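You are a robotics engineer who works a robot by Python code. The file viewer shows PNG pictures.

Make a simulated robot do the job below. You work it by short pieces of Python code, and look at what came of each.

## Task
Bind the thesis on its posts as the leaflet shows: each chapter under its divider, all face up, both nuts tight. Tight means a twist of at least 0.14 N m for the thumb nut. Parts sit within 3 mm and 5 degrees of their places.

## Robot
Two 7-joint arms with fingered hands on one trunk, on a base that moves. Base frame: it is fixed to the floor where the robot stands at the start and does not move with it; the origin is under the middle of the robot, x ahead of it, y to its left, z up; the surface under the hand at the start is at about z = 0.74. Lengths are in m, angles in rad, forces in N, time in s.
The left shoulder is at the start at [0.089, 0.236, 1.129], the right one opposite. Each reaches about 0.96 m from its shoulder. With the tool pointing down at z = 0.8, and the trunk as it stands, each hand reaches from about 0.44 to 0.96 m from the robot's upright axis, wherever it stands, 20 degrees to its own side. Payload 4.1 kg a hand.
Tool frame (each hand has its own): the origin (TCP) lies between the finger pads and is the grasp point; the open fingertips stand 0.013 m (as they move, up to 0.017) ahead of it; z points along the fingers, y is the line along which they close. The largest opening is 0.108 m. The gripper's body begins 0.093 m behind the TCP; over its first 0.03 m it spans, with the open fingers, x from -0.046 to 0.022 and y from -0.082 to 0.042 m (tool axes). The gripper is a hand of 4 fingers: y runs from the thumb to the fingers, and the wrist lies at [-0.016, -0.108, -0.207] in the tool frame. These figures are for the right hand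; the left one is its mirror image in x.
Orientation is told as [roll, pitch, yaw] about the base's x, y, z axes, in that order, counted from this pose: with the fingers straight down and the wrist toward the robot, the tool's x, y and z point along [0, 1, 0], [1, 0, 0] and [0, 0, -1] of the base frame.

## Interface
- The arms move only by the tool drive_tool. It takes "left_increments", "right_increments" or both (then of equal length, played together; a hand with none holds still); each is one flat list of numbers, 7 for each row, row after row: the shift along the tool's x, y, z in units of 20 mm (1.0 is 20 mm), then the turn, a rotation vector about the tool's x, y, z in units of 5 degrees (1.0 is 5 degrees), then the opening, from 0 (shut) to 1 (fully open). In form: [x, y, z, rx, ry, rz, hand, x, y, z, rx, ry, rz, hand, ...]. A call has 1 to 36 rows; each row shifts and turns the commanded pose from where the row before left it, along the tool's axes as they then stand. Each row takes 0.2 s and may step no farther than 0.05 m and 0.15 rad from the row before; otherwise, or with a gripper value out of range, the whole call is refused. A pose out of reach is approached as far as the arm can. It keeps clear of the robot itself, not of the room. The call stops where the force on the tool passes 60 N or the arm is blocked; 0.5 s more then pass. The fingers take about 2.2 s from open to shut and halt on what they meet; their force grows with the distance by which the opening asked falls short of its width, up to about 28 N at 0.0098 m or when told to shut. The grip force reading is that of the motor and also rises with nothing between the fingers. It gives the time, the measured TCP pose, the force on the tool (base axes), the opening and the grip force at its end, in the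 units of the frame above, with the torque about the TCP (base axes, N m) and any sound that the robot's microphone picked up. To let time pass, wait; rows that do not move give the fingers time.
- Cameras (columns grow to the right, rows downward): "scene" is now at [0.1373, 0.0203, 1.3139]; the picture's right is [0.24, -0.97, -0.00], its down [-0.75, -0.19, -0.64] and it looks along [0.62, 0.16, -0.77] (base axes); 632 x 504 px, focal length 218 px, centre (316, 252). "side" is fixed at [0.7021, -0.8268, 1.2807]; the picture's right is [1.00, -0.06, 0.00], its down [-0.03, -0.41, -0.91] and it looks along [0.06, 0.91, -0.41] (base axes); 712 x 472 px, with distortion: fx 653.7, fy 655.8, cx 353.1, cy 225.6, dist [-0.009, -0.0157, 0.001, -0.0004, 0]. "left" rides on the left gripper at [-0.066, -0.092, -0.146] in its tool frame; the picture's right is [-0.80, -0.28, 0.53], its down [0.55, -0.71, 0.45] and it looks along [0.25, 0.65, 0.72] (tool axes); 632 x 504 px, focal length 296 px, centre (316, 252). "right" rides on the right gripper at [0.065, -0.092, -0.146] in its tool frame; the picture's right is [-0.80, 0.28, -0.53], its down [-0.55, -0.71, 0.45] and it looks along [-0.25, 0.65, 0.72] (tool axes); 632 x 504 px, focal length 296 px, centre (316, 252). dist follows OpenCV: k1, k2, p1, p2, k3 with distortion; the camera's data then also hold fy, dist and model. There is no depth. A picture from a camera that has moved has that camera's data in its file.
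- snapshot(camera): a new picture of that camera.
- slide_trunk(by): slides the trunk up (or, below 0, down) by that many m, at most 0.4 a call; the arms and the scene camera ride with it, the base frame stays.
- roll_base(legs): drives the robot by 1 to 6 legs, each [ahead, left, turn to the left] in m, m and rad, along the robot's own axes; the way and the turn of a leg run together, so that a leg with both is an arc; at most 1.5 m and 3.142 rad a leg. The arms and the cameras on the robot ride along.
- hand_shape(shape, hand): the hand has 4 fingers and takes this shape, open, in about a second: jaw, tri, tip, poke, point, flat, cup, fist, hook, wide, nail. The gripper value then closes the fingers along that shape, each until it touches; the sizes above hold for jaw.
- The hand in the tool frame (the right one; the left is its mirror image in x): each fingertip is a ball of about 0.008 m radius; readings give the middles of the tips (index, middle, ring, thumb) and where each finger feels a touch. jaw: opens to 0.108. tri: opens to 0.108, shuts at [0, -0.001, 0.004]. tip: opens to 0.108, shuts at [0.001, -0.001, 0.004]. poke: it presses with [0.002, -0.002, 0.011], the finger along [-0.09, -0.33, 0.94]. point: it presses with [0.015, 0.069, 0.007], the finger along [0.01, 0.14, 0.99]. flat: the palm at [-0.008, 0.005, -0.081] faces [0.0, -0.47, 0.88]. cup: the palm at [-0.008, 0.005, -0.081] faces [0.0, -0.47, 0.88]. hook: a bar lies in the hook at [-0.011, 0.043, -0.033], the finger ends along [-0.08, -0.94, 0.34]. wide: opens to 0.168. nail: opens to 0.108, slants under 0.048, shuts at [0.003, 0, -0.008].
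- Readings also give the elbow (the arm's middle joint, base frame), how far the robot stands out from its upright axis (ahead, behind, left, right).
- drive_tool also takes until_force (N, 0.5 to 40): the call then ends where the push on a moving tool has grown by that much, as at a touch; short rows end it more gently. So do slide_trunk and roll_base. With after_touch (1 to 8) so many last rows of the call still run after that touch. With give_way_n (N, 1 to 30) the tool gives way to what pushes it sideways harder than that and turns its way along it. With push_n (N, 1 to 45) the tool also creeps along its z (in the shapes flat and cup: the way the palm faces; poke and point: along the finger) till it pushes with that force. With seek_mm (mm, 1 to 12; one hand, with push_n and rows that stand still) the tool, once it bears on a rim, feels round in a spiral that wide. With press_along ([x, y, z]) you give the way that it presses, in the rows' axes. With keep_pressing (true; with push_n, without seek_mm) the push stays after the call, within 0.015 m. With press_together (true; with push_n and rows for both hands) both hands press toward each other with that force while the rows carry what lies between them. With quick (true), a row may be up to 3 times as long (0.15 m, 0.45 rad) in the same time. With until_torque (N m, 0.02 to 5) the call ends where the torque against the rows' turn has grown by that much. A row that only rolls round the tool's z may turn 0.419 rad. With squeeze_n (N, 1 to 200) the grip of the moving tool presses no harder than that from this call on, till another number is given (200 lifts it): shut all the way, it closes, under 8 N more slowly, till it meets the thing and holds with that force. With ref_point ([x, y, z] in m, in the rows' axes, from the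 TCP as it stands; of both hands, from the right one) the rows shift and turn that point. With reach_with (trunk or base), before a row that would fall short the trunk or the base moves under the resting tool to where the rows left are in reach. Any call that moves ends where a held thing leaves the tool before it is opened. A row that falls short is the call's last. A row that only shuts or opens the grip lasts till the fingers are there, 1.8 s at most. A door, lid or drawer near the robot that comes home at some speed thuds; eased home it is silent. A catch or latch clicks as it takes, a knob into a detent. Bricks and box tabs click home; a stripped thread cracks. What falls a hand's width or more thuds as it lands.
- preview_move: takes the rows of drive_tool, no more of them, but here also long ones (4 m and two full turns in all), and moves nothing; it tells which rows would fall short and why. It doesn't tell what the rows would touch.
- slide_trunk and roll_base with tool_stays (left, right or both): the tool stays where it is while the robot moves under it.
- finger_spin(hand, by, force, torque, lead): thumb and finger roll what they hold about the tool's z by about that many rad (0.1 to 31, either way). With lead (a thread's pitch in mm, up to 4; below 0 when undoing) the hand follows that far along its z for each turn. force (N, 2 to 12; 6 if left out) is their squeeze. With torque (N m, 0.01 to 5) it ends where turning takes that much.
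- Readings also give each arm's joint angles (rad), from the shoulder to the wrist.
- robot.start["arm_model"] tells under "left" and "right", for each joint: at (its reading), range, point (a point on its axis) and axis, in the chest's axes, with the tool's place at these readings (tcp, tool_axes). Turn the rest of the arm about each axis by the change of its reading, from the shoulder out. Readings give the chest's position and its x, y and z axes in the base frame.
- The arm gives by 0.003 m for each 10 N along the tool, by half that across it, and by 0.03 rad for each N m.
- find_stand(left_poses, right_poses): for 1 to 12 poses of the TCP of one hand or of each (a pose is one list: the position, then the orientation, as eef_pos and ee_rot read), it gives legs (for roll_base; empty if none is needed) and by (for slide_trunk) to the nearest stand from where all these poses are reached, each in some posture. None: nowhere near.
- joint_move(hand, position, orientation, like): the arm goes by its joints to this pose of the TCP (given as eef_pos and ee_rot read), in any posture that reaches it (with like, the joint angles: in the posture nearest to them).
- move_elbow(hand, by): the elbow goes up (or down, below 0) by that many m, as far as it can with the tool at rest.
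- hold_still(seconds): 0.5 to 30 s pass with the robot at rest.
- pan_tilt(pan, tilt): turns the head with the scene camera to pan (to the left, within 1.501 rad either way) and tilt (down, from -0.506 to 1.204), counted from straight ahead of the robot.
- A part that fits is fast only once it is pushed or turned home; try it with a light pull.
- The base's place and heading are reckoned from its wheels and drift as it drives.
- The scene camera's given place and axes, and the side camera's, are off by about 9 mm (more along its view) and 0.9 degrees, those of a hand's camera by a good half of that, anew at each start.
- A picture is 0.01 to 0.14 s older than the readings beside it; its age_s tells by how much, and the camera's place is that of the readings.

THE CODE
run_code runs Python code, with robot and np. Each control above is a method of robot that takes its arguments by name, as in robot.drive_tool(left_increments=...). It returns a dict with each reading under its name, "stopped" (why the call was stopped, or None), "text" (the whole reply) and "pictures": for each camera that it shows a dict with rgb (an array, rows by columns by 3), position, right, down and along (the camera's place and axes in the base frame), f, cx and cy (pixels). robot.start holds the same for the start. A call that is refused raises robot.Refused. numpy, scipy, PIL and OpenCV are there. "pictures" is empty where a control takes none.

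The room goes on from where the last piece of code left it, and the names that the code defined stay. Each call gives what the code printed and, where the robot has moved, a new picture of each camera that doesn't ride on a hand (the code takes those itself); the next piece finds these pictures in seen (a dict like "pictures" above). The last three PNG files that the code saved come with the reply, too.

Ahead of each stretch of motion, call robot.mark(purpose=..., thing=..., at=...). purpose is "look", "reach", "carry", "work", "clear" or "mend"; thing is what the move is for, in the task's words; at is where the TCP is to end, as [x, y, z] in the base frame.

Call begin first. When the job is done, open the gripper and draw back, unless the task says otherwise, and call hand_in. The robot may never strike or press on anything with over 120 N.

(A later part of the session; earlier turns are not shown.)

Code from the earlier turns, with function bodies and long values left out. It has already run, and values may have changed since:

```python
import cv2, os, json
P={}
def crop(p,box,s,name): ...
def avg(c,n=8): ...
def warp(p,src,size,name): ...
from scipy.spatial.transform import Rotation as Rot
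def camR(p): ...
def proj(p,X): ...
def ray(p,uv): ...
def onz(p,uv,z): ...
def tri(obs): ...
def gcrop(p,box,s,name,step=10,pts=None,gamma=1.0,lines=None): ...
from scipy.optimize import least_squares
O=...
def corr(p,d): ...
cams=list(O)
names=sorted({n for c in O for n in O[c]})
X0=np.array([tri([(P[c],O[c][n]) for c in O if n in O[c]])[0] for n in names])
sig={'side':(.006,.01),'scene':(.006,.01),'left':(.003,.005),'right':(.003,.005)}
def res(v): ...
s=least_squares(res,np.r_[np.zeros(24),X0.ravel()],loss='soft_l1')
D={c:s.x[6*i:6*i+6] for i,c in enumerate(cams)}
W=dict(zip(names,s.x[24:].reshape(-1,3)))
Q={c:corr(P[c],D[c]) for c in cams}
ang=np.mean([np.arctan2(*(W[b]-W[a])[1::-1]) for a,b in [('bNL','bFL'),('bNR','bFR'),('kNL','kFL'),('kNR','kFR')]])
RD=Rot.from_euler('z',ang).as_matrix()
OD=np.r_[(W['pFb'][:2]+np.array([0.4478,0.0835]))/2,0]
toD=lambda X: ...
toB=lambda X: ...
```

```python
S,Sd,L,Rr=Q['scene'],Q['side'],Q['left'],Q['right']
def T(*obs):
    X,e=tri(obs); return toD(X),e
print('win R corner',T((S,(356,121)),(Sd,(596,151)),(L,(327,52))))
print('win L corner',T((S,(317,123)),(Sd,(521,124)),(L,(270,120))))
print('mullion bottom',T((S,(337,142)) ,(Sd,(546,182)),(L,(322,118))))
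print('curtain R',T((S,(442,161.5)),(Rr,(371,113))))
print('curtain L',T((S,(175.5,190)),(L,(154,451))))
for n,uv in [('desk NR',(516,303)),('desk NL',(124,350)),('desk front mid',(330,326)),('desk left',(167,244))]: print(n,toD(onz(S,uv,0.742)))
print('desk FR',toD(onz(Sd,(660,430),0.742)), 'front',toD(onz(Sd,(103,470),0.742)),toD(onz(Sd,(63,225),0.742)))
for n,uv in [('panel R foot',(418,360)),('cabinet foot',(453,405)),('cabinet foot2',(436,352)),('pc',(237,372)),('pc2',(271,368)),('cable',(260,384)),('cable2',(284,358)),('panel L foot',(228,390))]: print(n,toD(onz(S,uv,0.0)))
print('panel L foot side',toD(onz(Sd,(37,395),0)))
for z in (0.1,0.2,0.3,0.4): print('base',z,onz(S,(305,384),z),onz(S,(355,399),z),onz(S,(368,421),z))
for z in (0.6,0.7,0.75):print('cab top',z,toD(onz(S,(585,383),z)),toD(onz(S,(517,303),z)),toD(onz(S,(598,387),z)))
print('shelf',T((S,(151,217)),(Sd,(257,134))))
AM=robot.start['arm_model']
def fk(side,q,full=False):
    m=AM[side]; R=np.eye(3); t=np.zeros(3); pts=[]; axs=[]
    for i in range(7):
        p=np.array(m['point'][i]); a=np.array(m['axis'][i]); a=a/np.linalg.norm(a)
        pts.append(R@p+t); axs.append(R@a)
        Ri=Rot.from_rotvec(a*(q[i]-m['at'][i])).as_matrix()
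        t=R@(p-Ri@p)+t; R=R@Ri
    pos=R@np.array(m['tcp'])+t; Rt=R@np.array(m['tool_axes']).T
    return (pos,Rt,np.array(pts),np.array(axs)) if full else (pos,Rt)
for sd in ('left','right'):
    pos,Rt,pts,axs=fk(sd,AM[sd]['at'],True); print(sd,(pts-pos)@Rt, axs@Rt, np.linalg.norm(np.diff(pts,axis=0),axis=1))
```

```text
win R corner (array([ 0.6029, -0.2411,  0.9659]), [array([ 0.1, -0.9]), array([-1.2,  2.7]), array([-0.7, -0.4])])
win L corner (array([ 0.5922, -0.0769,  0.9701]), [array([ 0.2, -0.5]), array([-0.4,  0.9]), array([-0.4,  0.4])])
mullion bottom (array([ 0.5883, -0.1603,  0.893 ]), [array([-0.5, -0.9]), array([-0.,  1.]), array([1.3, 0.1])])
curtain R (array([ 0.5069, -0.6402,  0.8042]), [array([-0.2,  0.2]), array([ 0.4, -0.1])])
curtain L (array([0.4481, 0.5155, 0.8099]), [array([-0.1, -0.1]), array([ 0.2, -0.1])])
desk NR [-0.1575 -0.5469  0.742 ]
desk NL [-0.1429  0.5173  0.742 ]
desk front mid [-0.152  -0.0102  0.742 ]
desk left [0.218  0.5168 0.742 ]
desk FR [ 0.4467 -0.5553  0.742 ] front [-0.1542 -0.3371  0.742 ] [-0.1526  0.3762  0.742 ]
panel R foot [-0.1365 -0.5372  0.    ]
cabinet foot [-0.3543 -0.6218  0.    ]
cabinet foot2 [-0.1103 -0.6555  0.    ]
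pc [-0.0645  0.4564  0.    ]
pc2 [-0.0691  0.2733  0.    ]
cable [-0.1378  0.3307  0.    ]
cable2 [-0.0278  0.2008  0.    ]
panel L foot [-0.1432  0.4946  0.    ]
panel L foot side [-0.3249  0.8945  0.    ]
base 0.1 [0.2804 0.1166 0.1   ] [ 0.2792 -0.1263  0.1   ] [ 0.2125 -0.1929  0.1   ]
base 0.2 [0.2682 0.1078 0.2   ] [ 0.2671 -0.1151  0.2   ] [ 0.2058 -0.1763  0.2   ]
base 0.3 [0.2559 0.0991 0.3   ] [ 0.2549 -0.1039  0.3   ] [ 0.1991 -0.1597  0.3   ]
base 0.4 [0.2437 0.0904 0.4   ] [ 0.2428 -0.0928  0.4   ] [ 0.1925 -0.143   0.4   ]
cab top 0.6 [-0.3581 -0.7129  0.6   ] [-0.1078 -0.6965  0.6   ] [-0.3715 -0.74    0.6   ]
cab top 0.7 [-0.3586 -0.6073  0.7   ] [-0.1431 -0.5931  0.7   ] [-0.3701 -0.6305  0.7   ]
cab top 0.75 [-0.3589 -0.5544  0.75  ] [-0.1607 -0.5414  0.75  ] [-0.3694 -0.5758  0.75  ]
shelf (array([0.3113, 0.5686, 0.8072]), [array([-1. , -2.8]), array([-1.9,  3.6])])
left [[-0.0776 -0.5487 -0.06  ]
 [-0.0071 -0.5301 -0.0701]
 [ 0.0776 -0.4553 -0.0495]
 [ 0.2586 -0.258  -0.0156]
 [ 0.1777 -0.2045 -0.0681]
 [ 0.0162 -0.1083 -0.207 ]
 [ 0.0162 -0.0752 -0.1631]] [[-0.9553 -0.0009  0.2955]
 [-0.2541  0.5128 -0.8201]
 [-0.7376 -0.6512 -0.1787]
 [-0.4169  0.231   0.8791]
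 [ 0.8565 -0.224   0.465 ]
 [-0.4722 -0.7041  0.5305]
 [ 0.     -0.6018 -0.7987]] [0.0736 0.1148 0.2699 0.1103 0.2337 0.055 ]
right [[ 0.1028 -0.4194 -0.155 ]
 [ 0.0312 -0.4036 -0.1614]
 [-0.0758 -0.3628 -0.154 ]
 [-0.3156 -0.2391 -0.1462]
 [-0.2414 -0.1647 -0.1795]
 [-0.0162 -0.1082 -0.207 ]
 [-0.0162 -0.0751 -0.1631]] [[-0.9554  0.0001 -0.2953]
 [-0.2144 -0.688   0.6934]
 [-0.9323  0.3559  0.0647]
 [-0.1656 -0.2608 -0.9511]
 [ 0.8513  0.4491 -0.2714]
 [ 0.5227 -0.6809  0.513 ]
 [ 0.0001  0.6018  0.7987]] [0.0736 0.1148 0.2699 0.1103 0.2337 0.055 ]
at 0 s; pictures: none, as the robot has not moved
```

```python
import time
def rodr(a,t):
    K=np.array([[0,-a[2],a[1]],[a[2],0,-a[0]],[-a[1],a[0],0]]); return np.eye(3)+np.sin(t)*K+(1-np.cos(t))*K@K
MP={s:(np.array(AM[s]['point']),np.array(AM[s]['axis'])/np.linalg.norm(AM[s]['axis'],axis=1)[:,None],np.array(AM[s]['at']),np.array(AM[s]['range']),np.array(AM[s]['tcp']),Rot.from_matrix(np.array(AM[s]['tool_axes']).T).as_matrix()) for s in AM}
def fk(side,q):
    p0,a0,at,rg,tcp,Rt=MP[side]; R=np.eye(3); t=np.zeros(3); pts=np.zeros((7,3)); axs=np.zeros((7,3))
    for i in range(7):
        pts[i]=R@p0[i]+t; axs[i]=R@a0[i]; Ri=rodr(a0[i],q[i]-at[i]); t=R@(p0[i]-Ri@p0[i])+t; R=R@Ri
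    return R@tcp+t,R@Rt,pts,axs
def rv(R): return cv2.Rodrigues(np.ascontiguousarray(R))[0].ravel()
def ik(side,pos,Rg,q0,it=60,center=0.3):
    rg=MP[side][3]; q=np.array(q0,float)
    for k in range(it):
        p,R,pts,axs=fk(side,q); e=np.r_[pos-p,0.3*rv(Rg@R.T)]
        J=np.r_[np.cross(axs,p-pts).T,0.3*axs.T]; Ji=J.T@np.linalg.inv(J@J.T+1e-4*np.eye(6))
        dq=Ji@e
        if k<it-8 and center:
            g=np.exp(-(q-rg[:,0])/0.25)-np.exp(-(rg[:,1]-q)/0.25); dq=dq+center*(np.eye(7)-Ji@J)@g
        m=np.abs(dq).max(); q=np.clip(q+dq*min(1,0.4/max(m,1e-9)),rg[:,0],rg[:,1])
    p,R,pts,axs=fk(side,q); err=np.linalg.norm(np.r_[pos-p,0.3*rv(Rg@R.T)])
    return q,err,np.minimum(q-rg[:,0],rg[:,1]-q).min(),pts
def H(R=np.eye(3),t=(0,0,0)):
    M=np.eye(4); M[:3,:3]=R; M[:3,3]=t; return M
inv=np.linalg.inv
Rz=lambda d:Rot.from_euler('z',d,degrees=True).as_matrix()
Rx=lambda d:Rot.from_euler('x',d,degrees=True).as_matrix()
Ry=lambda d:Rot.from_euler('y',d,degrees=True).as_matrix()
RRACK=np.array([[0,-1,0],[0,0,-1],[1,0,0]],float).T
def gB(phi,X,depth=0.018): return H(Rz(-phi)@np.array([[1,0,0],[0,0,-1],[0,1,0]],float).T,(X,-0.136+depth,0))
def gA(phi,X,depth=0.018): return H(Rz(-phi)@np.array([[-1,0,0],[0,0,1],[0,1,0]],float).T,(X,-0.136+depth,0))
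def rack(u,v,lift=0): return H(RRACK,(u,v,0.760+lift))
rng=np.random.default_rng(0)
def best(side,M,chest,n=8,seeds=()):
    Mc=inv(chest)@M; out=[]; rg=MP[side][3]
    for q0 in list(seeds)+[rng.uniform(rg[:,0]*.7,rg[:,1]*.7) for i in range(n)]:
        q,err,mg,pts=ik(side,Mc[:3,3],Mc[:3,:3],q0)
        out.append((mg if err<0.001 else -err,q,(chest@np.r_[pts[3],1])[:3]))
    out.sort(key=lambda a:-a[0]); return out
t0=time.time()
for (bu,bv,hd,cz) in [(-0.37,-0.08,30,1.2),(-0.37,-0.12,30,1.25),(-0.39,-0.15,40,1.2),(-0.37,-0.15,20,1.2)]:
    ch=H(Rz(hd),(bu,bv,cz)); print((bu,bv,hd,cz))
    for nm,sd,M in [('c7','right',rack(.405,-.376)@gB(12,-.01)),('c7up','right',rack(.405,-.376,.16)@gB(12,-.01)),('c4','right',rack(.268,-.376)@gB(12,-.01)),('c0','right',rack(.086,-.376)@gB(12,-.01)),('place','right',H(t=(0,0,.80))@gB(12,-.01)),('teal','left',rack(.383,.317)@gA(-10,.07))]:
        o=best(sd,M,ch,5); print('  ',nm,round(o[0][0],3),o[0][1].round(2),o[0][2].round(2))
print(time.time()-t0)
```

```text
(-0.37, -0.08, 30, 1.2)
   c7 0.188 [ 1.35  0.58  2.07  0.79  1.02  1.82 -0.55] [ 0.2  -0.2   1.17]
   c7up 0.026 [ 1.63  1.21 -2.02  0.91  2.25 -1.98 -2.68] [ 0.18 -0.34  1.31]
   c4 0.467 [ 1.52  0.25  2.1   1.65  0.99  1.51 -0.94] [ 0.16 -0.06  1.19]
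   c0 0.559 [ 1.04  1.75 -1.72  1.95 -1.19  1.41  0.82] [ 0.06 -0.53  1.28]
   place 0.343 [-0.76  0.43  0.07  2.17 -1.82  0.92 -1.24] [-0.35 -0.5   0.94]
   teal 0.528 [ 1.35  0.13 -1.33  0.84  0.89 -0.9   0.61] [-0.06  0.29  1.12]
(-0.37, -0.12, 30, 1.25)
   c7 0.019 [ 1.11  0.84 -2.17  0.05 -0.73  1.93 -0.06] [ 0.19 -0.32  1.15]
   c7up -0.003 [ 1.48  0.53  2.14  0.53 -2.13 -2.01  2.93] [ 0.2  -0.2   1.26]
   c4 0.464 [ 1.18  1.35 -1.87  1.24 -1.03  1.54  0.52] [ 0.16 -0.47  1.27]
   c0 0.614 [ 0.81  1.59 -1.49  1.9  -1.25  1.38  0.93] [ 0.09 -0.55  1.27]
   place 0.463 [-0.59  0.75 -0.34  2.05 -1.89  0.47 -1.02] [-0.23 -0.59  1.01]
   teal 0.512 [ 1.41  0.11 -1.71  0.69  1.21 -0.64  0.61] [-0.06  0.24  1.18]
(-0.39, -0.15, 40, 1.2)
   c7 0.209 [ 1.34  0.68  2.14  0.87  0.99  1.8  -0.53] [ 0.2  -0.2   1.18]
   c7up 0.127 [ 1.68  0.77  2.14  0.93  0.66  1.88 -0.57] [ 0.2 -0.2  1.3]
   c4 0.455 [ 1.5   0.35  2.11  1.68  1.    1.53 -0.91] [ 0.15 -0.07  1.19]
   c0 0.539 [ 0.21  1.79 -0.88  1.97 -1.15  1.41  0.92] [ 0.08 -0.56  1.27]
   place 0.276 [ 0.06  1.36 -1.47  2.24 -1.18 -0.61 -1.27] [ 0.06 -0.56  1.09]
   teal -0.073 [ 1.5  -0.13 -1.73  0.43  1.57 -0.66  0.26] [-0.11  0.17  1.14]
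(-0.37, -0.15, 20, 1.2)
   c7 -0.013 [ 1.27  0.65 -1.28  0.46  1.66 -2.01 -2.68] [ 0.17 -0.34  1.15]
   c7up -0.036 [ 1.62  0.77 -2.57  0.31 -0.49  2.01  0.02] [ 0.17 -0.36  1.26]
   c4 0.355 [ 1.4   1.1  -1.93  1.16 -0.98  1.65  0.57] [ 0.15 -0.49  1.24]
   c0 0.274 [ 1.32  1.38 -1.67  2.24  2.04 -1.42 -1.77] [ 0.09 -0.58  1.26]
   place 0.339 [-0.45  0.43 -0.2   2.17 -2.12  0.99 -0.94] [-0.31 -0.54  0.88]
   teal 0.763 [ 1.06  0.36 -0.82  1.06  0.59 -1.1   0.4 ] [-0.06  0.27  1.05]
2.9709153175354004
at 0 s; pictures: none, as the robot has not moved
```

```python
def hov(th,u,v,z): return H(Rz(th)@RRACK,(u,v,z))
RDOWN=np.array([[0,1,0],[1,0,0],[0,0,-1]],float).T
t0=time.time()
for (bu,bv,hd,cz) in [(-0.42,-0.20,-22,1.12),(-0.42,-0.14,-22,1.12),(-0.42,-0.16,-35,1.12),(-0.44,-0.16,-40,1.12),(-0.42,-0.20,-22,1.2)]:
    ch=H(Rz(hd),(bu,bv,cz)); print((bu,bv,hd,cz))
    for nm,sd,M in [('c7','left',rack(.405,-.376)@gA(0,.07)),('c7up','left',rack(.405,-.376,.16)@gA(0,.07)),('c0','left',rack(.086,-.376)@gA(0,.07)),('teal','left',rack(.383,.317)@gA(0,.07)),('green','left',rack(.107,.317)@gA(0,.07)),
        ('hoL','left',hov(-110,0.06,-.22,.92)@gA(0,.07)),('hoR','right',hov(-110,0.06,-.22,.92)@gB(15,-.012)),
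        ('place','right',H(t=(0,0,.80))@gB(15,-.012)),('nutL','left',H(Rz(-45)@RDOWN,(-.068,.047,.76))),('nutR','right',H(Rz(60)@RDOWN,(-.068,.047,.76))),('stripR','right',H(RDOWN,(-.123,-.06,.755))),('stripR2','right',H(Rz(90)@RDOWN,(0,0,.81)))]:
        o=best(sd,M,ch,5); print('  ',nm,round(o[0][0],3),o[0][1].round(2),o[0][2].round(2))
print(time.time()-t0)
```

```text
(-0.42, -0.2, -22, 1.12)
   c7 0.775 [ 1.62  0.41 -1.79  1.01  1.23 -1.05  1.53] [ 0.11 -0.15  1.16]
   c7up 0.806 [ 1.84  0.47 -1.76  0.98  1.45 -1.18  1.35] [ 0.09 -0.15  1.25]
   c0 0.632 [ 1.87  0.44 -1.75  1.68 -1.89  1.38 -1.06] [ 0.08 -0.17  1.26]
   teal 0.977 [ 0.21  1.43 -0.21  1.54  1.13 -0.99  0.54] [-0.06  0.32  1.07]
   green 0.257 [ 0.73  2.31 -1.56  2.03 -1.54  0.15 -2.68] [-0.22  0.32  1.33]
   hoL 0.265 [ 1.84  1.54 -1.74  2.25 -0.83  0.82  2.36] [0.01 0.23 1.29]
   hoR 0.704 [ 1.74  0.56 -1.24  1.81  2.08 -0.94  0.01] [-0.1  -0.63  1.24]
   place 0.672 [ 0.64  0.3  -1.05  1.84 -2.06  0.94 -0.44] [-0.24 -0.6   0.83]
   nutL -0.012 [-1.15  1.55 -0.08  2.51 -0.35 -0.44  1.31] [-0.24  0.38  1.16]
   nutR 0.181 [ 1.5  -0.22 -1.75  1.77  0.62 -0.91  1.25] [-0.06 -0.38  1.05]
   stripR 0.112 [ 1.62 -0.29 -1.85  2.09  0.74 -1.67  2.47] [-0.06 -0.35  1.08]
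   stripR2 0.328 [ 1.38 -0.07 -1.42  1.69  1.24 -0.9   0.08] [-0.06 -0.44  1.03]
(-0.42, -0.14, -22, 1.12)
   c7 0.439 [ 1.57  0.1  -1.65  0.47  1.26 -1.07  1.25] [ 0.05 -0.19  1.11]
   c7up -0.002 [ 1.81  0.13 -1.73  0.39  1.54 -1.2   1.08] [ 0.04 -0.2   1.2 ]
   c0 -0.009 [ 0.76 -0.33 -0.59  1.56 -0.43 -2.01  1.03] [-0.11 -0.19  0.87]
   teal 0.525 [1.46 0.34 2.04 1.64 2.32 1.31 1.65] [ 0.12 -0.04  1.1 ]
   green 0.142 [ 0.58  2.29 -1.57  2.37 -0.02 -0.36  2.07] [-0.21  0.37  1.33]
   hoL 0.348 [ 1.7   1.34 -1.5   2.16 -0.96  0.84  2.59] [0.06 0.23 1.27]
   hoR 0.232 [ 2.47  0.37 -2.33  1.53 -2.6  -0.88 -1.28] [-0.16 -0.4   1.43]
   place 0.632 [ 0.55  0.4  -0.93  1.88 -1.97  1.01 -0.6 ] [-0.28 -0.57  0.82]
   nutL -0.009 [-0.57  0.31  0.53  2.51 -2.17  1.52  2.65] [-0.41  0.24  0.81]
   nutR 0.306 [ 1.53 -0.1  -1.55  1.66 -2.23  0.86 -2.28] [-0.05 -0.36  1.08]
   stripR 0.185 [ 1.76 -0.22 -1.68  1.96 -2.27  1.54 -0.85] [-0.05 -0.3   1.14]
   stripR2 0.455 [ 1.26  0.05 -1.35  1.83  1.21 -1.    0.03] [-0.07 -0.44  1.  ]
(-0.42, -0.16, -35, 1.12)
   c7 0.48 [ 1.07  0.08  0.04  0.93 -0.3  -1.5   0.78] [ 0.05 -0.24  0.96]
   c7up 0.678 [ 1.71  0.72 -1.46  0.76 -1.87  1.33 -2.1 ] [ 0.14 -0.14  1.24]
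   c0 0.649 [ 1.89  0.59 -1.87  1.75 -1.83  1.36 -0.95] [ 0.1  -0.19  1.28]
   teal 0.476 [-0.37  2.09 -0.69  1.48 -0.01  0.14  2.42] [0.   0.26 1.28]
   green 0.424 [ 1.9   1.07  2.04  2.09 -1.18 -1.32 -2.28] [0.13 0.05 1.3 ]
   hoL 0.208 [ 0.96  1.65 -0.69  2.31 -1.03  1.03  2.71] [0.07 0.23 1.2 ]
   hoR 0.304 [ 2.5   0.1  -2.22  1.28 -2.56 -1.01 -1.26] [-0.19 -0.38  1.4 ]
   place 0.631 [ 0.79  0.23 -1.19  1.7  -1.83  0.88 -0.63] [-0.28 -0.58  0.86]
   nutL -0.057 [ 1.6   2.56 -2.57  2.51 -2.67  0.35 -2.54] [-0.23  0.36  1.2 ]
   nutR 0.099 [ 1.4  -0.3  -1.7   1.77  0.67 -0.93  0.98] [-0.12 -0.39  1.02]
   stripR 0.088 [ 1.51 -0.31 -1.86  2.11  0.6  -1.67  2.26] [-0.11 -0.38  1.04]
   stripR2 0.158 [ 2.08 -0.24 -2.02  1.45  0.26  0.28  1.53] [-0.11 -0.35  1.22]
(-0.44, -0.16, -40, 1.12)
   c7 0.484 [ 1.07  0.6  -0.74  1.14  0.47 -1.52  1.23] [ 0.12 -0.15  1.01]
   c7up 0.752 [ 1.75  0.84 -1.66  0.79 -1.72  1.25 -2.1 ] [ 0.13 -0.14  1.25]
   c0 0.333 [ 1.71  0.79 -1.84  2.18  1.1  -1.54  2.51] [ 0.13 -0.16  1.23]
   teal 0.711 [-0.44  1.24  0.6   1.6   1.02 -1.15  0.45] [-0.06  0.31  1.02]
   green 0.483 [ 1.79  1.13  2.02  2.03 -1.17 -1.4  -2.2 ] [0.13 0.02 1.27]
   hoL 0.248 [-0.14  1.95  0.23  2.27 -0.81  0.86  2.43] [0.02 0.23 1.27]
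   hoR 0.574 [ 1.78  0.17 -1.13  1.39  2.15 -1.17 -0.3 ] [-0.18 -0.55  1.21]
   place 0.582 [ 1.08  0.18 -1.48  1.56 -1.51  0.59 -0.72] [-0.26 -0.59  0.94]
   nutL 0.048 [-0.09  1.99 -1.67  2.47 -1.26 -0.86  2.46] [-0.01  0.26  1.25]
   nutR 0.026 [ 1.48 -0.38 -1.7   1.68  0.76 -0.82  0.92] [-0.15 -0.39  1.03]
   stripR 0.024 [-0.17 -0.38 -1.59  1.8  -0.6  -1.65  0.59] [-0.47 -0.22  0.78]
   stripR2 0.103 [ 1.62 -0.3  -1.46  1.46  1.64 -0.76 -0.29] [-0.14 -0.4   1.09]
(-0.42, -0.2, -22, 1.2)
   c7 0.704 [ 1.32  0.3  -1.37  0.85  0.81 -1.15  1.39] [ 0.09 -0.16  1.13]
   c7up 0.757 [ 1.62  0.45 -1.52  1.02  1.14 -1.25  1.4 ] [ 0.11 -0.14  1.25]
   c0 0.454 [ 1.56  0.42 -1.79  1.99  0.91 -1.55  2.41] [ 0.11 -0.14  1.22]
   teal 1.028 [ 0.26  1.44 -0.51  1.48  1.1  -0.75  0.64] [-0.06  0.32  1.15]
   green 0.422 [ 0.93  2.14 -2.06  2.08 -0.51 -0.26  2.42] [-0.19  0.34  1.35]
   hoL 0.284 [ 0.88  1.29 -0.72  2.23 -1.28  1.13  2.65] [0.05 0.23 1.18]
   hoR 0.657 [ 1.35  0.42 -1.    1.86  1.67 -1.19  0.11] [-0.09 -0.63  1.16]
   place 0.737 [ 0.67  0.34 -1.25  1.67 -1.98  0.67 -0.55] [-0.23 -0.61  0.92]
   nutL 0.218 [ 0.31  1.71 -1.78  2.29 -1.03 -0.61  2.12] [-0.1   0.34  1.23]
   nutR 0.126 [ 0.7  -0.28 -1.56  1.59  0.35 -1.18  0.55] [-0.19 -0.38  0.92]
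   stripR 0.15 [ 0.79 -0.21 -1.87  1.85  0.11 -1.86  1.83] [-0.18 -0.41  0.92]
   stripR2 0.292 [ 1.34 -0.11 -1.59  1.59  1.2  -0.73  0.06] [-0.06 -0.43  1.09]
6.8191773891448975
at 0 s; pictures: none, as the robot has not moved
```

```python
from scipy.spatial.transform import Slerp
ST={'r':robot.start}
def pose(side,r=None):
    r=r or ST['r']; return H(Rot.from_euler('xyz',r[side+'_ee_rot']).as_matrix()@RDOWN,r[side+'_eef_pos'])
def camH(p): return H(Rot.from_matrix(camR(p)).as_matrix(),p['position'])
TC={s:inv(pose(s))@camH(P[s]) for s in ('left','right')}
print(TC)
def rows_from(M0,Ms,ops):
    out=[]; prev=M0
    for M,o in zip(Ms,ops):
        d=inv(prev)@M; out+=list(d[:3,3]/0.02)+list(rv(d[:3,:3])/np.radians(5))+[float(np.clip(o/0.108,0,1))]; prev=M
    return [float(x) for x in out]
r=robot.snapshot(camera='left'); print(r.keys())
ch0=H(np.array(robot.start['chest axes']).T,robot.start['chest position'])
stand=H(Rz(-21.65),(-0.43,-0.19,1.18))
virt=lambda M: ch0@inv(stand)@M
Ms=[virt(rack(.405,-.376,.16)@gA(0,.07)),virt(rack(.405,-.376)@gA(0,.07))]
pv=robot.preview_move(left_increments=rows_from(pose('left'),Ms,[.03,.03])); print(pv)
```

```text
{'left': array([[-0.7982,  0.5488,  0.2484, -0.0661],
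       [-0.2821, -0.7049,  0.6507, -0.0907],
       [ 0.5322,  0.4493,  0.7175, -0.1472],
       [ 0.    ,  0.    ,  0.    ,  1.    ]]), 'right': array([[-0.7975, -0.5508, -0.2461,  0.0659],
       [ 0.286 , -0.7044,  0.6497, -0.0925],
       [-0.5312,  0.4478,  0.7192, -0.1451],
       [ 0.    ,  0.    ,  0.    ,  1.    ]])}
dict_keys(['stopped', 'text', 'taken', 'pictures'])
{'stopped': None, 'text': 'every row is in reach\nleft fingertips at the last pose, as now bent (base frame): [[0.933, 0.085, 0.811], [0.926, 0.103, 0.811], [0.92, 0.12, 0.815], [0.813, 0.055, 0.813]]', 'every row is in reach': '', 'left fingertips at the last pose, as now bent (base frame)': [[0.933, 0.085, 0.811], [0.926, 0.103, 0.811], [0.92, 0.12, 0.815], [0.813, 0.055, 0.813]], 'pictures': {}}
at 0 s; pictures: scene, side
```

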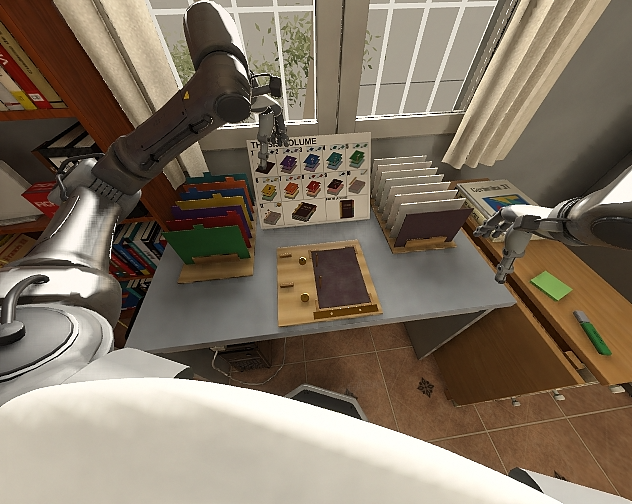

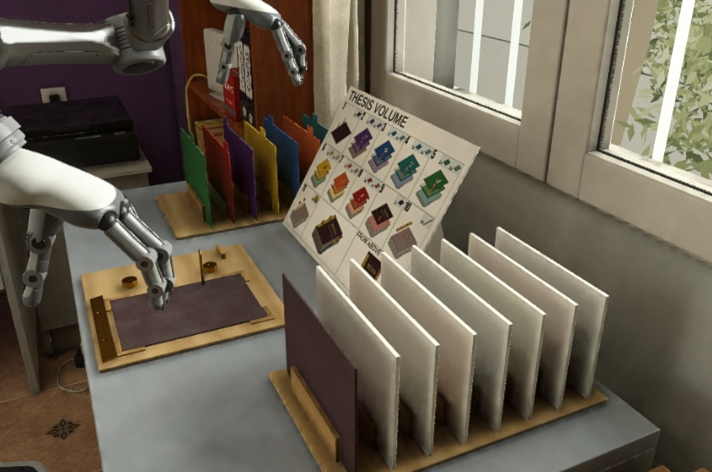

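```python
def interp(A,B,s):
    return H(Rot.from_rotvec(s*rv(B[:3,:3]@A[:3,:3].T)).as_matrix()@A[:3,:3],A[:3,3]*(1-s)+B[:3,3]*s)
def track(side,q,Ms,chest,n=8,center=0.15):
    p,R,_,_=fk(side,q); cur=chest@H(R,p); out=[]; mm=9; ee=0
    for M in Ms:
        for s in np.linspace(0,1,n+1)[1:]:
            Mc=inv(chest)@interp(cur,M,s); q,err,mg,pts=ik(side,Mc[:3,3],Mc[:3,:3],q,it=12,center=center); mm=min(mm,mg); ee=max(ee,err)
        cur=M; out.append((q.copy(),(chest@np.r_[pts[3],1])[:3]))
    return out,mm,ee
def hov(th,psi,u,v,z):
    # u,v,z: middle of the fore edge
    R=Rz(th)@RRACK@Rz(psi); return H(R,np.array([u,v,z])+R@np.array([0,0.136,0]))
GL=gA(-10,.072); GR=gB(15,-.012); PL=H(t=(0,0,.80))
res_=[]
t0=time.time()
for th in (-90,-115,-140):
  for psi in (-20,10,40):
    for (u,v,z) in [(0.08,-0.2,1.04),(0.1,-0.12,1.06),(0.02,-0.2,1.04),(0.0,-0.3,1.04)]:
        Mh=hov(th,psi,u,v,z)
        oL,mL,eL=track('left',AM['left']['at'],[rack(.31,-.376,.16)@GL,Mh@GL,rack(.2,.317,.16)@GL,Mh@GL],stand,5)
        mid=interp(Mh@GR,PL@GR,.5)
        oR,mR,eR=track('right',AM['right']['at'],[Mh@GR,PL@GR,Mh@GR],stand,6)
        rot=np.degrees(np.linalg.norm(rv((Mh@GR)[:3,:3]@(PL@GR)[:3,:3].T)))
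        print(th,psi,(u,v,z),'L',round(mL,2),round(eL,3),oL[-1][0].round(1),'R',round(mR,2),round(eR,3),oR[-1][0].round(1),oR[1][0].round(1),round(rot))
print(time.time()-t0)
```

```text
-90 -20 (0.08, -0.2, 1.04) L 0.0 0.043 [ 0.9  1.3 -0.6  2.5  1.8 -1.1  0.3] R 0.0 0.283 [ 1.4 -0.1 -0.6  0.6 -1.5  1.9 -3. ] [ 0.4  0.2 -0.9  1.7 -2.1  1.1 -0.8] 166
-90 -20 (0.1, -0.12, 1.06) L 0.02 0.0 [ 0.8  1.6 -0.5  2.5  2.1 -1.  -0.1] R 0.0 0.351 [ 1.7 -0.3 -0.8  0.  -1.3  1.8 -3. ] [ 0.4  0.2 -0.9  1.7 -2.1  1.  -0.7] 166
-90 -20 (0.02, -0.2, 1.04) L 0.0 0.125 [ 0.8  1.2 -0.4  2.5  1.7 -1.2  0.5] R 0.0 0.2 [ 1.2 -0.  -0.6  1.1 -1.5  1.9 -3. ] [ 0.4  0.2 -0.9  1.7 -2.1  1.1 -0.8] 166
-90 -20 (0.0, -0.3, 1.04) L 0.0 0.134 [ 1.   0.9 -0.7  2.5  1.4 -1.3  0.7] R 0.0 0.196 [ 1.1  0.1 -0.5  1.2 -1.5  2.  -3. ] [ 0.3  0.2 -0.8  1.7 -2.1  1.1 -0.8] 166
-90 10 (0.08, -0.2, 1.04) L 0.0 0.209 [ 0.8  1.4 -0.8  2.5  0.9 -1.1  0.4] R 0.0 0.5 [ 2.4  0.1 -2.4  1.3 -2.5 -0.9 -1.6] [ 2.2 -0.4 -2.6  2.3 -2.9  1.8 -3. ] 173
-90 10 (0.1, -0.12, 1.06) L 0.0 0.207 [-0.1  2.2 -0.1  2.5  0.8 -0.3  0.6] R 0.0 0.502 [ 2.4 -0.1 -2.3  1.1 -2.5 -1.  -1.5] [ 2.2 -0.4 -2.6  2.3 -2.9  1.8 -3. ] 173
-90 10 (0.02, -0.2, 1.04) L 0.0 0.35 [-0.5  2.6  0.2  2.5 -0.2 -0.4  1.8] R 0.0 0.459 [ 2.5  0.1 -2.3  1.6 -2.4 -0.8 -1.7] [ 2.2 -0.4 -2.6  2.3 -2.9  1.8 -3. ] 173
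-90 10 (0.0, -0.3, 1.04) L 0.0 0.296 [ 1.   0.8 -1.1  2.5  0.7 -1.7  0.7] R 0.0 0.459 [ 2.5  0.3 -2.4  1.7 -2.5 -0.8 -1.9] [ 2.2 -0.4 -2.6  2.3 -2.9  1.8 -3. ] 173
-90 40 (0.08, -0.2, 1.04) L 0.0 0.199 [ 1.3  1.3 -2.   2.5 -0.3 -1.4  0.7] R 0.0 0.459 [ 2.5  0.3 -2.2  1.7 -2.3 -0.3 -2.2] [ 2.2 -0.4 -2.6  2.3 -2.9  1.8 -3. ] 152
-90 40 (0.1, -0.12, 1.06) L 0.0 0.205 [ 1.   1.8 -1.7  2.5 -0.3 -0.9  0.6] R 0.0 0.459 [ 2.6  0.1 -2.2  1.5 -2.2 -0.4 -2.1] [ 2.2 -0.4 -2.6  2.3 -2.9  1.8 -3. ] 152
-90 40 (0.02, -0.2, 1.04) L 0.0 0.307 [ 1.1  1.1 -1.9  2.5 -0.4 -1.7  0.6] R 0.0 0.459 [ 2.5  0.4 -2.1  1.9 -2.2 -0.1 -2.4] [ 2.2 -0.4 -2.6  2.3 -2.9  1.8 -3. ] 152
-90 40 (0.0, -0.3, 1.04) L 0.0 0.297 [ 1.1  0.6 -1.6  2.5 -0.1 -2.   0.5] R 0.0 0.459 [ 2.4  0.6 -2.2  2.  -2.3 -0.2 -2.4] [ 2.2 -0.4 -2.6  2.3 -2.9  1.8 -3. ] 152
-115 -20 (0.08, -0.2, 1.04) L 0.06 0.0 [ 0.9  1.3 -0.6  2.4  2.1 -1.3 -0.3] R 0.0 0.123 [ 1.2  0.1 -0.7  1.1 -1.5  1.6 -3. ] [ 0.4  0.2 -0.9  1.7 -2.1  1.  -0.7] 149
-115 -20 (0.1, -0.12, 1.06) L 0.16 0.0 [ 0.9  1.6 -0.6  2.3  2.4 -1.3 -0.6] R 0.0 0.125 [ 1.3 -0.  -0.7  0.9 -1.5  1.5 -3. ] [ 0.5  0.3 -1.   1.7 -2.   0.9 -0.7] 149
-115 -20 (0.02, -0.2, 1.04) L 0.0 0.038 [ 0.9  1.3 -0.5  2.5  2.1 -1.2 -0.1] R 0.0 0.073 [ 1.1  0.2 -0.7  1.4 -1.5  1.5 -3. ] [ 0.5  0.3 -1.   1.7 -2.1  0.9 -0.7] 149
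-115 -20 (0.0, -0.3, 1.04) L 0.0 0.072 [ 1.   0.9 -0.6  2.5  1.8 -1.3  0.1] R 0.0 0.088 [ 1.   0.3 -0.5  1.5 -1.5  1.7 -3. ] [ 0.4  0.2 -0.9  1.7 -2.1  1.  -0.8] 149
-115 10 (0.08, -0.2, 1.04) L 0.0 0.145 [ 0.8  1.6 -0.7  2.5  1.5 -0.8 -0.3] R 0.0 0.103 [ 1.4  0.4 -1.   1.5 -1.5  1.2 -3. ] [ 0.7  0.4 -1.2  1.7 -2.   0.7 -0.6] 169
-115 10 (0.1, -0.12, 1.06) L 0.0 0.08 [ 0.9  1.9 -0.9  2.5  2.  -0.6 -0.9] R 0.0 0.095 [ 1.5  0.2 -1.   1.3 -1.5  1.2 -3. ] [ 0.7  0.4 -1.2  1.7 -2.   0.7 -0.5] 169
-115 10 (0.02, -0.2, 1.04) L 0.0 0.266 [-0.5  2.4  0.2  2.5  0.2 -0.   0.9] R 0.0 0.049 [ 1.4  0.5 -1.1  1.7 -1.5  1.1 -3. ] [ 0.7  0.4 -1.2  1.7 -2.   0.7 -0.6] 169
-115 10 (0.0, -0.3, 1.04) L 0.0 0.27 [-0.9  2.6  0.7  2.5  0.2 -0.2  1.1] R 0.0 0.089 [ 1.2  0.6 -0.9  1.8 -1.5  1.3 -3. ] [ 0.6  0.3 -1.1  1.7 -2.   0.8 -0.6] 169
-115 40 (0.08, -0.2, 1.04) L 0.0 0.092 [ 1.1  1.6 -1.8  2.5 -0.3 -0.5  0.5] R 0.0 0.459 [ 2.2  0.4 -1.9  1.8 -1.7  0.4 -2.7] [ 2.2 -0.4 -2.6  2.3 -2.9  1.8 -3. ] 169
-115 40 (0.1, -0.12, 1.06) L 0.0 0.067 [ 1.3  1.9 -1.8  2.5 -1.2 -0.   1.5] R 0.0 0.459 [ 2.3  0.3 -1.8  1.6 -1.5  0.4 -2.9] [ 2.2 -0.4 -2.6  2.3 -2.9  1.8 -3. ] 169
-115 40 (0.02, -0.2, 1.04) L 0.0 0.206 [ 1.   1.7 -1.8  2.5 -0.4 -0.6  0.4] R 0.0 0.459 [ 2.1  0.5 -1.7  2.  -1.9  0.7 -2.6] [ 2.2 -0.4 -2.6  2.3 -2.9  1.8 -3. ] 169
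-115 40 (0.0, -0.3, 1.04) L 0.0 0.232 [ 1.4  1.1 -2.   2.5 -0.3 -1.1  0.6] R 0.0 0.459 [ 2.1  0.8 -1.8  2.1 -2.   0.5 -2.6] [ 2.2 -0.4 -2.6  2.3 -2.9  1.8 -3. ] 169
-140 -20 (0.08, -0.2, 1.04) L 0.18 0.0 [ 1.   1.2 -0.6  2.2  2.3 -1.6 -0.7] R 0.1 0.0 [ 1.2  0.4 -0.9  1.5 -1.4  1.1 -2.9] [ 0.6  0.3 -1.1  1.7 -2.   0.8 -0.6] 132
-140 -20 (0.1, -0.12, 1.06) L 0.1 0.0 [ 1.   1.5 -0.6  2.1  2.4 -1.6 -1. ] R 0.16 0.0 [ 1.3  0.2 -1.   1.3 -1.5  1.  -2.8] [ 0.6  0.3 -1.1  1.7 -2.   0.8 -0.6] 132
-140 -20 (0.02, -0.2, 1.04) L 0.09 0.0 [ 1.   1.3 -0.6  2.4  2.3 -1.4 -0.6] R 0.25 0.0 [ 1.2  0.5 -1.   1.7 -1.5  1.  -2.7] [ 0.5  0.3 -1.   1.7 -2.   0.9 -0.7] 132
-140 -20 (0.0, -0.3, 1.04) L 0.0 0.0 [ 1.1  0.9 -0.7  2.3  2.1 -1.5 -0.4] R 0.11 0.0 [ 1.   0.7 -0.9  1.8 -1.4  1.1 -2.9] [ 0.5  0.3 -1.1  1.7 -2.   0.9 -0.6] 132
-140 10 (0.08, -0.2, 1.04) L 0.0 0.021 [ 1.1  1.6 -1.   2.5  2.2 -0.9 -1.2] R 0.24 0.0 [ 1.5  0.5 -1.1  1.7 -1.8  1.1 -2.7] [ 0.5  0.3 -1.   1.7 -2.   0.9 -0.7] 152
-140 10 (0.1, -0.12, 1.06) L 0.07 0.0 [ 1.3  1.8 -1.2  2.4  2.4 -1.  -1.6] R 0.23 0.0 [ 1.6  0.3 -1.2  1.5 -1.8  1.1 -2.6] [ 0.5  0.3 -1.1  1.7 -2.   0.9 -0.6] 152
-140 10 (0.02, -0.2, 1.04) L 0.0 0.103 [ 1.   1.7 -0.8  2.5  2.1 -0.8 -1.1] R 0.21 0.0 [ 1.5  0.5 -1.1  1.9 -1.8  1.1 -2.5] [ 0.5  0.3 -1.   1.7 -2.   0.9 -0.7] 152
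-140 10 (0.0, -0.3, 1.04) L 0.0 0.165 [ 1.1  1.3 -1.   2.5  1.7 -0.9 -0.6] R 0.22 0.0 [ 1.4  0.8 -1.1  2.  -1.7  1.1 -2.7] [ 0.5  0.3 -1.   1.7 -2.   0.9 -0.7] 152
-140 40 (0.08, -0.2, 1.04) L 0.0 0.103 [ 1.7  1.7 -2.3  2.5  0.5  0.1 -0.5] R 0.2 0.0 [ 1.8  0.4 -1.4  1.8 -2.1  1.2 -2.4] [ 0.5  0.3 -1.   1.7 -2.   0.9 -0.7] 173
-140 40 (0.1, -0.12, 1.06) L 0.0 0.042 [ 1.   1.9 -1.6  2.3 -0.1  0.5  0.1] R 0.19 0.0 [ 1.9  0.2 -1.4  1.6 -2.   1.2 -2.4] [ 0.6  0.3 -1.1  1.7 -2.   0.8 -0.6] 173
-140 40 (0.02, -0.2, 1.04) L 0.0 0.151 [-1.2  2.   0.8  2.5  1.   0.  -0.9] R 0.15 0.0 [ 1.9  0.4 -1.4  2.  -2.1  1.3 -2.3] [ 0.5  0.3 -1.1  1.7 -2.   0.9 -0.6] 173
-140 40 (0.0, -0.3, 1.04) L 0.0 0.073 [ 1.4  1.4 -2.   2.5 -0.5 -0.3  0.6] R 0.16 0.0 [ 1.7  0.7 -1.3  2.2 -2.1  1.3 -2.4] [ 0.5  0.3 -1.   1.7 -2.   0.9 -0.7] 173
6.848400831222534
at 0 s; pictures: none, as the robot has not moved
```

```python
qL0=np.array([1.0,1.3,-0.6,2.0,2.0,-1.2,-0.4]); qR0=np.array([1.3,0.5,-1.0,1.6,-1.6,1.1,-2.6]); qR1=np.array([1.3,0.5,-1.0,1.6,1.6,-1.1,0.3])
def ev(side,M,ch,q0):
    Mc=inv(ch)@M; q,err,mg,pts=ik(side,Mc[:3,3],Mc[:3,:3],q0,it=25,center=.15); return (mg if err<1e-3 else -err),q,(ch@np.r_[pts[3],1])[:3]
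t0=time.time(); out=[]
for i in range(1500):
    cz=rng.choice([1.18,1.26,1.34]); bu,bv,hd=[(-0.43,-0.19,-21.65),(-0.41,-0.21,-10)][rng.integers(2)]
    ch=H(Rz(hd),(bu,bv,cz))
    th=rng.uniform(-170,-70); psi=rng.uniform(-45,15); u=rng.uniform(-0.1,0.17); v=rng.uniform(-0.4,0.1); z=rng.uniform(1.0,1.1)
    Mh=hov(th,psi,u,v,z)
    C=(Mh@np.array([[.105,.012,0,1],[-.105,.012,0,1],[.105,-.136,0,1],[-.105,-.136,0,1]]).T).T
    if C[:,2].min()<0.84: continue
    if any(c[2]<0.925 and c[0]>0.05 and (c[1]<-0.24 or c[1]>0.18) for c in C): continue
    mL,qL,eL=ev('left',Mh@GL,ch,qL0)
    if mL<0.15: continue
    for br,q0 in enumerate((qR0,qR1)):
        mR,qR,eR=ev('right',Mh@GR,ch,q0)
        out.append((min(mL,mR),br,cz,hd,round(th),round(psi),round(u,2),round(v,2),round(z,2),qL.round(1),qR.round(1)))
for br in (0,1):
    for o in sorted([o for o in out if o[1]==br],key=lambda a:-a[0])[:14]: print(round(o[0],2),*o[1:])
print(time.time()-t0)
```

```text
0.59 0 1.34 -21.65 -162 11 0.16 -0.28 1.07 [ 0.8  1.  -0.8  1.9  1.9 -1.4 -1.6] [ 1.4  0.5 -1.3  1.5 -2.1  1.  -2.4]
0.51 0 1.34 -10 -158 1 0.16 -0.27 1.07 [ 1.   0.8 -0.9  1.8  2.  -1.5 -1.5] [ 1.2  0.7 -1.2  1.7 -2.   0.9 -2.4]
0.44 0 1.18 -10 -145 6 0.15 -0.15 1.07 [ 1.   1.2 -0.6  2.1  2.2 -1.5 -1.3] [ 1.5  0.5 -1.1  1.6 -1.8  1.1 -2.5]
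0.43 0 1.18 -10 -149 8 0.15 -0.09 1.08 [ 0.9  1.3 -0.5  2.   2.3 -1.6 -1.5] [ 1.7  0.4 -1.2  1.5 -1.8  1.1 -2.3]
0.43 0 1.34 -10 -154 13 0.12 -0.05 1.08 [ 0.5  1.3 -0.5  2.1  2.1 -1.4 -1.9] [ 1.5  0.2 -1.4  1.5 -2.2  1.1 -2. ]
0.43 0 1.26 -10 -155 -21 0.01 -0.32 1.04 [ 1.3  0.7 -1.   2.1  2.1 -1.5 -0.8] [ 0.8  1.  -0.9  2.1 -1.7  0.8 -2.5]
0.42 0 1.18 -10 -148 3 0.14 -0.11 1.02 [ 0.9  1.3 -0.6  2.1  2.2 -1.5 -1.5] [ 1.5  0.4 -1.2  1.6 -1.9  1.  -2.3]
0.41 0 1.26 -21.65 -162 -1 0.15 -0.11 1.03 [ 0.7  1.4 -0.6  2.   2.2 -1.6 -1.7] [ 1.5  0.2 -1.3  1.4 -2.   0.9 -2.2]
0.41 0 1.34 -10 -162 -24 0.03 -0.36 1.08 [ 1.3  0.5 -1.1  1.8  2.1 -1.6 -1. ] [ 0.7  1.1 -0.9  2.  -1.6  0.6 -2.6]
0.4 0 1.26 -10 -151 8 0.1 0.01 1.04 [ 0.4  1.5 -0.4  2.1  2.2 -1.5 -1.9] [ 1.6  0.1 -1.3  1.5 -2.1  1.1 -2. ]
0.4 0 1.26 -21.65 -151 4 0.14 -0.09 1.02 [ 0.5  1.5 -0.5  2.1  2.2 -1.4 -1.7] [ 1.5  0.1 -1.3  1.3 -1.9  0.9 -2.5]
0.4 0 1.34 -10 -164 -23 0.02 -0.25 1.06 [ 1.2  0.8 -1.1  2.1  2.1 -1.6 -1.1] [ 0.8  0.8 -1.   2.1 -2.2  0.8 -2. ]
0.4 0 1.18 -21.65 -163 5 0.1 -0.27 1.07 [ 1.   1.1 -0.6  2.1  2.2 -1.5 -1.3] [ 1.5  0.6 -1.1  1.7 -1.8  1.1 -2.3]
0.4 0 1.26 -21.65 -157 -12 0.11 -0.11 1.03 [ 0.8  1.4 -0.7  2.1  2.2 -1.6 -1.4] [ 1.3  0.3 -1.2  1.5 -1.9  0.8 -2.3]
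0.59 1 1.34 -21.65 -162 11 0.16 -0.28 1.07 [ 0.8  1.  -0.8  1.9  1.9 -1.4 -1.6] [ 1.2  0.5 -1.3  1.9  0.8 -1.1  1.1]
0.5 1 1.18 -21.65 -150 1 0.15 -0.28 1.08 [ 1.1  1.1 -0.7  2.   2.2 -1.5 -1.1] [ 1.4  0.6 -1.1  1.9  1.3 -1.1  0.8]
0.49 1 1.26 -10 -130 -42 0.02 -0.29 1.02 [ 1.2  0.7 -1.   2.   2.2 -1.5 -0.4] [ 0.8  0.8 -0.8  2.   2.  -1.   0.3]
0.49 1 1.26 -21.65 -116 -26 0.16 -0.19 1.08 [ 1.   1.2 -0.7  2.   2.2 -1.4 -0.6] [ 1.4  0.1 -0.9  0.9  2.1 -1.4 -0.3]
0.49 1 1.26 -10 -126 -35 0.08 -0.22 1.08 [ 1.2  0.9 -0.9  2.   2.3 -1.5 -0.5] [ 1.   0.6 -0.9  1.9  1.9 -1.   0.4]
0.48 1 1.34 -10 -158 1 0.16 -0.27 1.07 [ 1.   0.8 -0.9  1.8  2.  -1.5 -1.5] [ 1.1  0.7 -1.2  2.   0.8 -1.   1.1]
0.47 1 1.34 -21.65 -124 -44 0.02 -0.31 1.07 [ 1.   0.8 -0.9  2.   2.1 -1.4 -0.3] [ 0.9  0.5 -0.9  1.6  2.1 -1.3 -0. ]
0.46 1 1.18 -10 -117 -20 0.14 -0.21 1.09 [ 1.3  1.  -0.7  2.   2.2 -1.4 -0.4] [ 1.3  0.6 -0.9  1.6  2.  -1.2  0.2]
0.46 1 1.26 -10 -134 -18 0.15 -0.1 1.02 [ 1.   1.2 -0.8  2.   2.1 -1.5 -1.1] [ 1.2  0.4 -1.1  1.7  1.4 -0.9  0.6]
0.46 1 1.26 -10 -128 -17 0.16 -0.13 1.1 [ 1.1  1.2 -0.8  2.   2.2 -1.5 -0.9] [ 1.3  0.4 -1.   1.6  1.6 -1.   0.4]
0.46 1 1.18 -10 -117 -14 0.16 0.01 1.02 [ 0.8  1.5 -0.6  2.   2.3 -1.5 -1.1] [ 1.5  0.1 -1.   1.2  1.7 -1.   0.2]
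0.46 1 1.26 -21.65 -130 -36 0.07 -0.24 1.08 [ 1.1  1.1 -0.8  2.1  2.3 -1.5 -0.5] [ 1.1  0.5 -0.9  1.7  2.  -1.1  0.3]
0.45 1 1.34 -21.65 -113 -14 0.15 -0.36 1.1 [ 1.1  0.9 -1.   2.1  1.7 -1.1 -0.3] [ 1.3  0.4 -1.   1.2  2.  -1.4 -0.5]
0.45 1 1.34 -21.65 -134 -31 -0.02 -0.39 1.02 [ 1.1  0.6 -1.1  2.1  1.8 -1.3 -0.4] [ 0.8  0.8 -0.9  1.9  1.9 -1.  -0. ]
17.911128759384155
at 0 s; pictures: none, as the robot has not moved
```

```python
stand=H(Rz(-21.65),(-0.42,-0.20,1.22))
CU=0.0855+0.0457*np.arange(8); CV=-0.3765
maskL=np.zeros((504,632),np.uint8); cv2.fillPoly(maskL,[np.int32([(0,225),(180,165),(280,200),(315,245),(300,360),(355,450),(320,465),(120,370),(0,490)])],1)
def vis(Mcam):
    c=Mcam[:3,3]; R=Mcam[:3,:3]; out=[]
    vv,zz=np.meshgrid(np.linspace(-.48,-.273,8),np.linspace(.785,.892,8))
    for k in range(1,8):
        if c[0]<=CU[k]+.003: out.append(0); continue
        X=np.stack([np.full(64,CU[k]+.002),vv.ravel(),zz.ravel()],1); ok=np.ones(64,bool)
        if k<7 and c[0]>CU[k+1]:
            s=(CU[k+1]-X[:,0])/(c[0]-X[:,0]); Y=X+s[:,None]*(c-X); ok&=~((Y[:,2]<.897)&(Y[:,1]<-.272)&(Y[:,1]>-.482))
        d=(X-c)@R; px=316+296*d[:,0]/d[:,2]; py=252+296*d[:,1]/d[:,2]
        ok&=(d[:,2]>0)&(px>5)&(px<627)&(py>5)&(py<499)
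        ok[ok]&=maskL[py[ok].astype(int),px[ok].astype(int)]==0
        r2=((X-c)**2).sum(1); out.append(float((ok*(0.207*.107/64)*(c[0]-CU[k])/r2**1.5*296**2).sum()))
    return np.array(out)
out=[]; qp=np.array([1.3,0.4,-1.0,0.9,0.9,-1.2,1.2])
t0=time.time()
for i in range(6000):
    e=rng.uniform([-35,-35,-30],[35,45,110]); R=Rot.from_euler('xyz',e,degrees=True).as_matrix()@RDOWN
    w=rng.uniform([.28,-.45,1.1],[.42,-.15,1.28]); M=H(R,w-R@np.array([.016,-.108,-.207]))
    if np.linalg.norm(w-np.array([-.25,-.01,1.23]))>0.73: continue
    pts=(M@np.array([[0,.07,.012,1],[0,-.07,.012,1],[.05,.07,0,1],[-.066,-.1,-.146,1],[0,-.06,-.07,1],[0,.06,-.07,1],[0,0,0,1]]).T).T
    if pts[:,2].min()<0.94 or pts[:,0].max()>.53: continue
    if any(p[2]<1.04 and p[1]>-.275 and p[0]>.32 for p in pts): continue
    sc=vis(M@TC['left'])
    if sc[:6].min()<200: continue
    m,q,el=ev('left',M,stand,qp)
    if m>0.25: out.append((sc[:6].min(),e.round(),M[:3,3].round(3),(M@TC['left'])[:3,3].round(3),round(m,2),q.round(1),sc.round(),M))
out.sort(key=lambda a:-a[0])
for o in out[:14]: print(*o[1:-1])
print(len(out),time.time()-t0)
```

```text
[ 3. 42. 56.] [ 0.326 -0.358  0.998] [ 0.402 -0.376  1.166] 0.27 [ 1.3  0.6 -0.9  1.1  1.4 -1.7  2.1] [1208. 2009. 3550. 4207. 3360. 2176.    0.]
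[-23.  41.  27.] [ 0.407 -0.371  1.069] [ 0.443 -0.356  1.25 ] 0.47 [ 1.4  0.6 -0.8  0.9  1.3 -1.5  1.6] [1401. 2491. 1057. 1462. 1529. 1069.  505.]
[ 4. 28. 30.] [ 0.36  -0.398  1.02 ] [ 0.386 -0.471  1.188] 0.33 [ 1.5  0.3 -1.1  0.6  1.2 -1.7  1.4] [ 872. 2918. 3381. 3543. 2388.  874.    0.]
[-23.  40.  34.] [ 0.402 -0.41   1.05 ] [ 0.432 -0.394  1.232] 0.5 [ 1.3  0.5 -0.8  0.9  1.2 -1.5  1.8] [1290. 3268. 1043.  597.  825.  836.  324.]
[-15.  35.  -6.] [ 0.369 -0.377  1.034] [ 0.382 -0.404  1.217] 0.47 [ 1.4  0.5 -0.9  0.7  1.4 -1.5  0.9] [2435. 3942. 3659. 2919. 1902.  519.    0.]
[-11.  29.  60.] [ 0.433 -0.38   1.   ] [ 0.463 -0.402  1.181] 0.46 [ 1.4  0.3 -0.9  0.6  1.  -1.5  2. ] [ 497. 1486. 2380. 1940.  803. 2096. 1730.]
[-13.  27.  57.] [ 0.418 -0.392  1.042] [ 0.44  -0.418  1.224] 0.37 [ 1.4  0.4 -0.9  0.8  1.  -1.6  2.1] [ 901. 1648. 2392.  496. 1004. 1410.  757.]
[-18.  35.  10.] [ 0.379 -0.437  1.058] [ 0.4   -0.451  1.241] 0.51 [ 1.5  0.3 -0.9  0.5  1.3 -1.5  1.2] [ 866. 2861. 2060. 1488.  983.  458.    0.]
[-13.  14.  65.] [ 0.408 -0.408  1.045] [ 0.416 -0.468  1.22 ] 0.29 [ 1.5  0.2 -1.   0.6  0.9 -1.7  2.2] [ 938. 1781. 1834.  989.  457. 1153.  284.]
[-35.  39. -13.] [ 0.363 -0.366  1.075] [ 0.4   -0.345  1.255] 0.48 [ 1.4  0.6 -0.8  0.9  1.5 -1.5  1. ] [2514. 2416. 2351. 1877. 1022.  377.    0.]
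[-9. 36. 37.] [ 0.331 -0.389  0.994] [ 0.372 -0.411  1.173] 0.36 [ 1.3  0.5 -0.9  1.2  1.2 -1.6  1.9] [3173. 2026. 2910. 2741. 1689.  376.    0.]
[-10.  39.  48.] [ 0.325 -0.366  1.04 ] [ 0.373 -0.371  1.219] 0.31 [ 1.3  0.7 -0.9  1.4  1.3 -1.7  2.2] [ 621. 1314. 2406. 2074. 1257.  347.    0.]
[-16.  16.  54.] [ 0.392 -0.437  1.028] [ 0.386 -0.485  1.206] 0.33 [ 1.4  0.3 -1.   0.9  0.8 -1.7  2.2] [ 692. 2095. 3000.  643.  320.  439.    0.]
[-17.  26.  76.] [ 0.43  -0.366  0.986] [ 0.446 -0.381  1.169] 0.33 [ 1.3  0.4 -0.8  0.9  0.8 -1.7  2.5] [ 693. 1706. 2585. 2183. 1073.  304. 1372.]
17 2.2767598628997803
at 0 s; pictures: none, as the robot has not moved
```

```python
P0=dict(P); Q0=dict(Q); D0=dict(D); W0={n:toD(W[n]) for n in W}; DESK0=H(RD,OD)
def upd(r,show=True):
    ST['r']=r
    if show: print(r['text'])
    return r
robot.mark(purpose='reach',thing='the racks of chapters and dividers',at=[0.79,0.0,1.157])
r=upd(robot.slide_trunk(by=0.10),False); print(r['stopped'],r['chest position'])
r=upd(robot.roll_base(legs=[[0.170,-0.244,0.0]]))
for c in ['scene','side','left','right']: P[c]=avg(c,6)
P1=dict(P); R1=ST['r']
gcrop(P['left'],(0,0,632,504),2,'a.png',20); gcrop(P['right'],(0,0,632,504),2,'b.png',20)
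```

```text
None [0.0044, -0.0005, 1.2201]
time_s: 4.5
left_eef_pos: [0.7928, 0.0065, 1.1584]
left_ee_rot: [0.0, 0.002, 0.0]
left_wrist_force: [-0.2, -0.9, 1.3]
left_torque: [-0.03, -0.02, 0.03]
left_opening: 0.1074
left_grasp_force: 0.0
left_shape: jaw
left_fingertips: [[-0.0087, 0.0614, 0.0038], [0.0104, 0.0614, 0.0044], [0.0282, 0.0614, 0.0005], [0.0062, -0.0609, 0.0017]]
left_joint angles: [1.033, 1.011, -0.52, 2.176, 1.044, -1.81, 1.079]
left_elbow: [0.5256, 0.267, 1.1748]
right_eef_pos: [0.6614, -0.5041, 1.0628]
right_ee_rot: [0.0, 0.001, -0.001]
right_wrist_force: [-0.4, -1.2, 0.9]
right_torque: [0.0, 0.01, 0.01]
right_opening: 0.1076
right_grasp_force: 0.0
right_shape: jaw
right_fingertips: [[0.0086, 0.0616, 0.004], [-0.0097, 0.062, 0.0031], [-0.0274, 0.0617, 0.0004], [-0.0063, -0.0604, 0.0021]]
right_joint angles: [0.812, 1.356, -0.461, 2.281, -1.981, 1.517, -2.121]
right_elbow: [0.4172, -0.8234, 1.2098]
trunk travel left (down, up): [-0.726, 0.214]
robot x, y, heading: [0.1684, -0.2378, 0.0]
stands out: [0.705, 0.289, 0.582, 0.66]
chest position: [0.1717, -0.2365, 1.2182]
chest axes: [[1.0, -0.0005, -0.0035], [0.0005, 1.0, 0.0001], [0.0035, -0.0001, 1.0]]
head pan, tilt: [0.248, 0.876]
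at 4 s; pictures: scene, side, a.png, b.png
```

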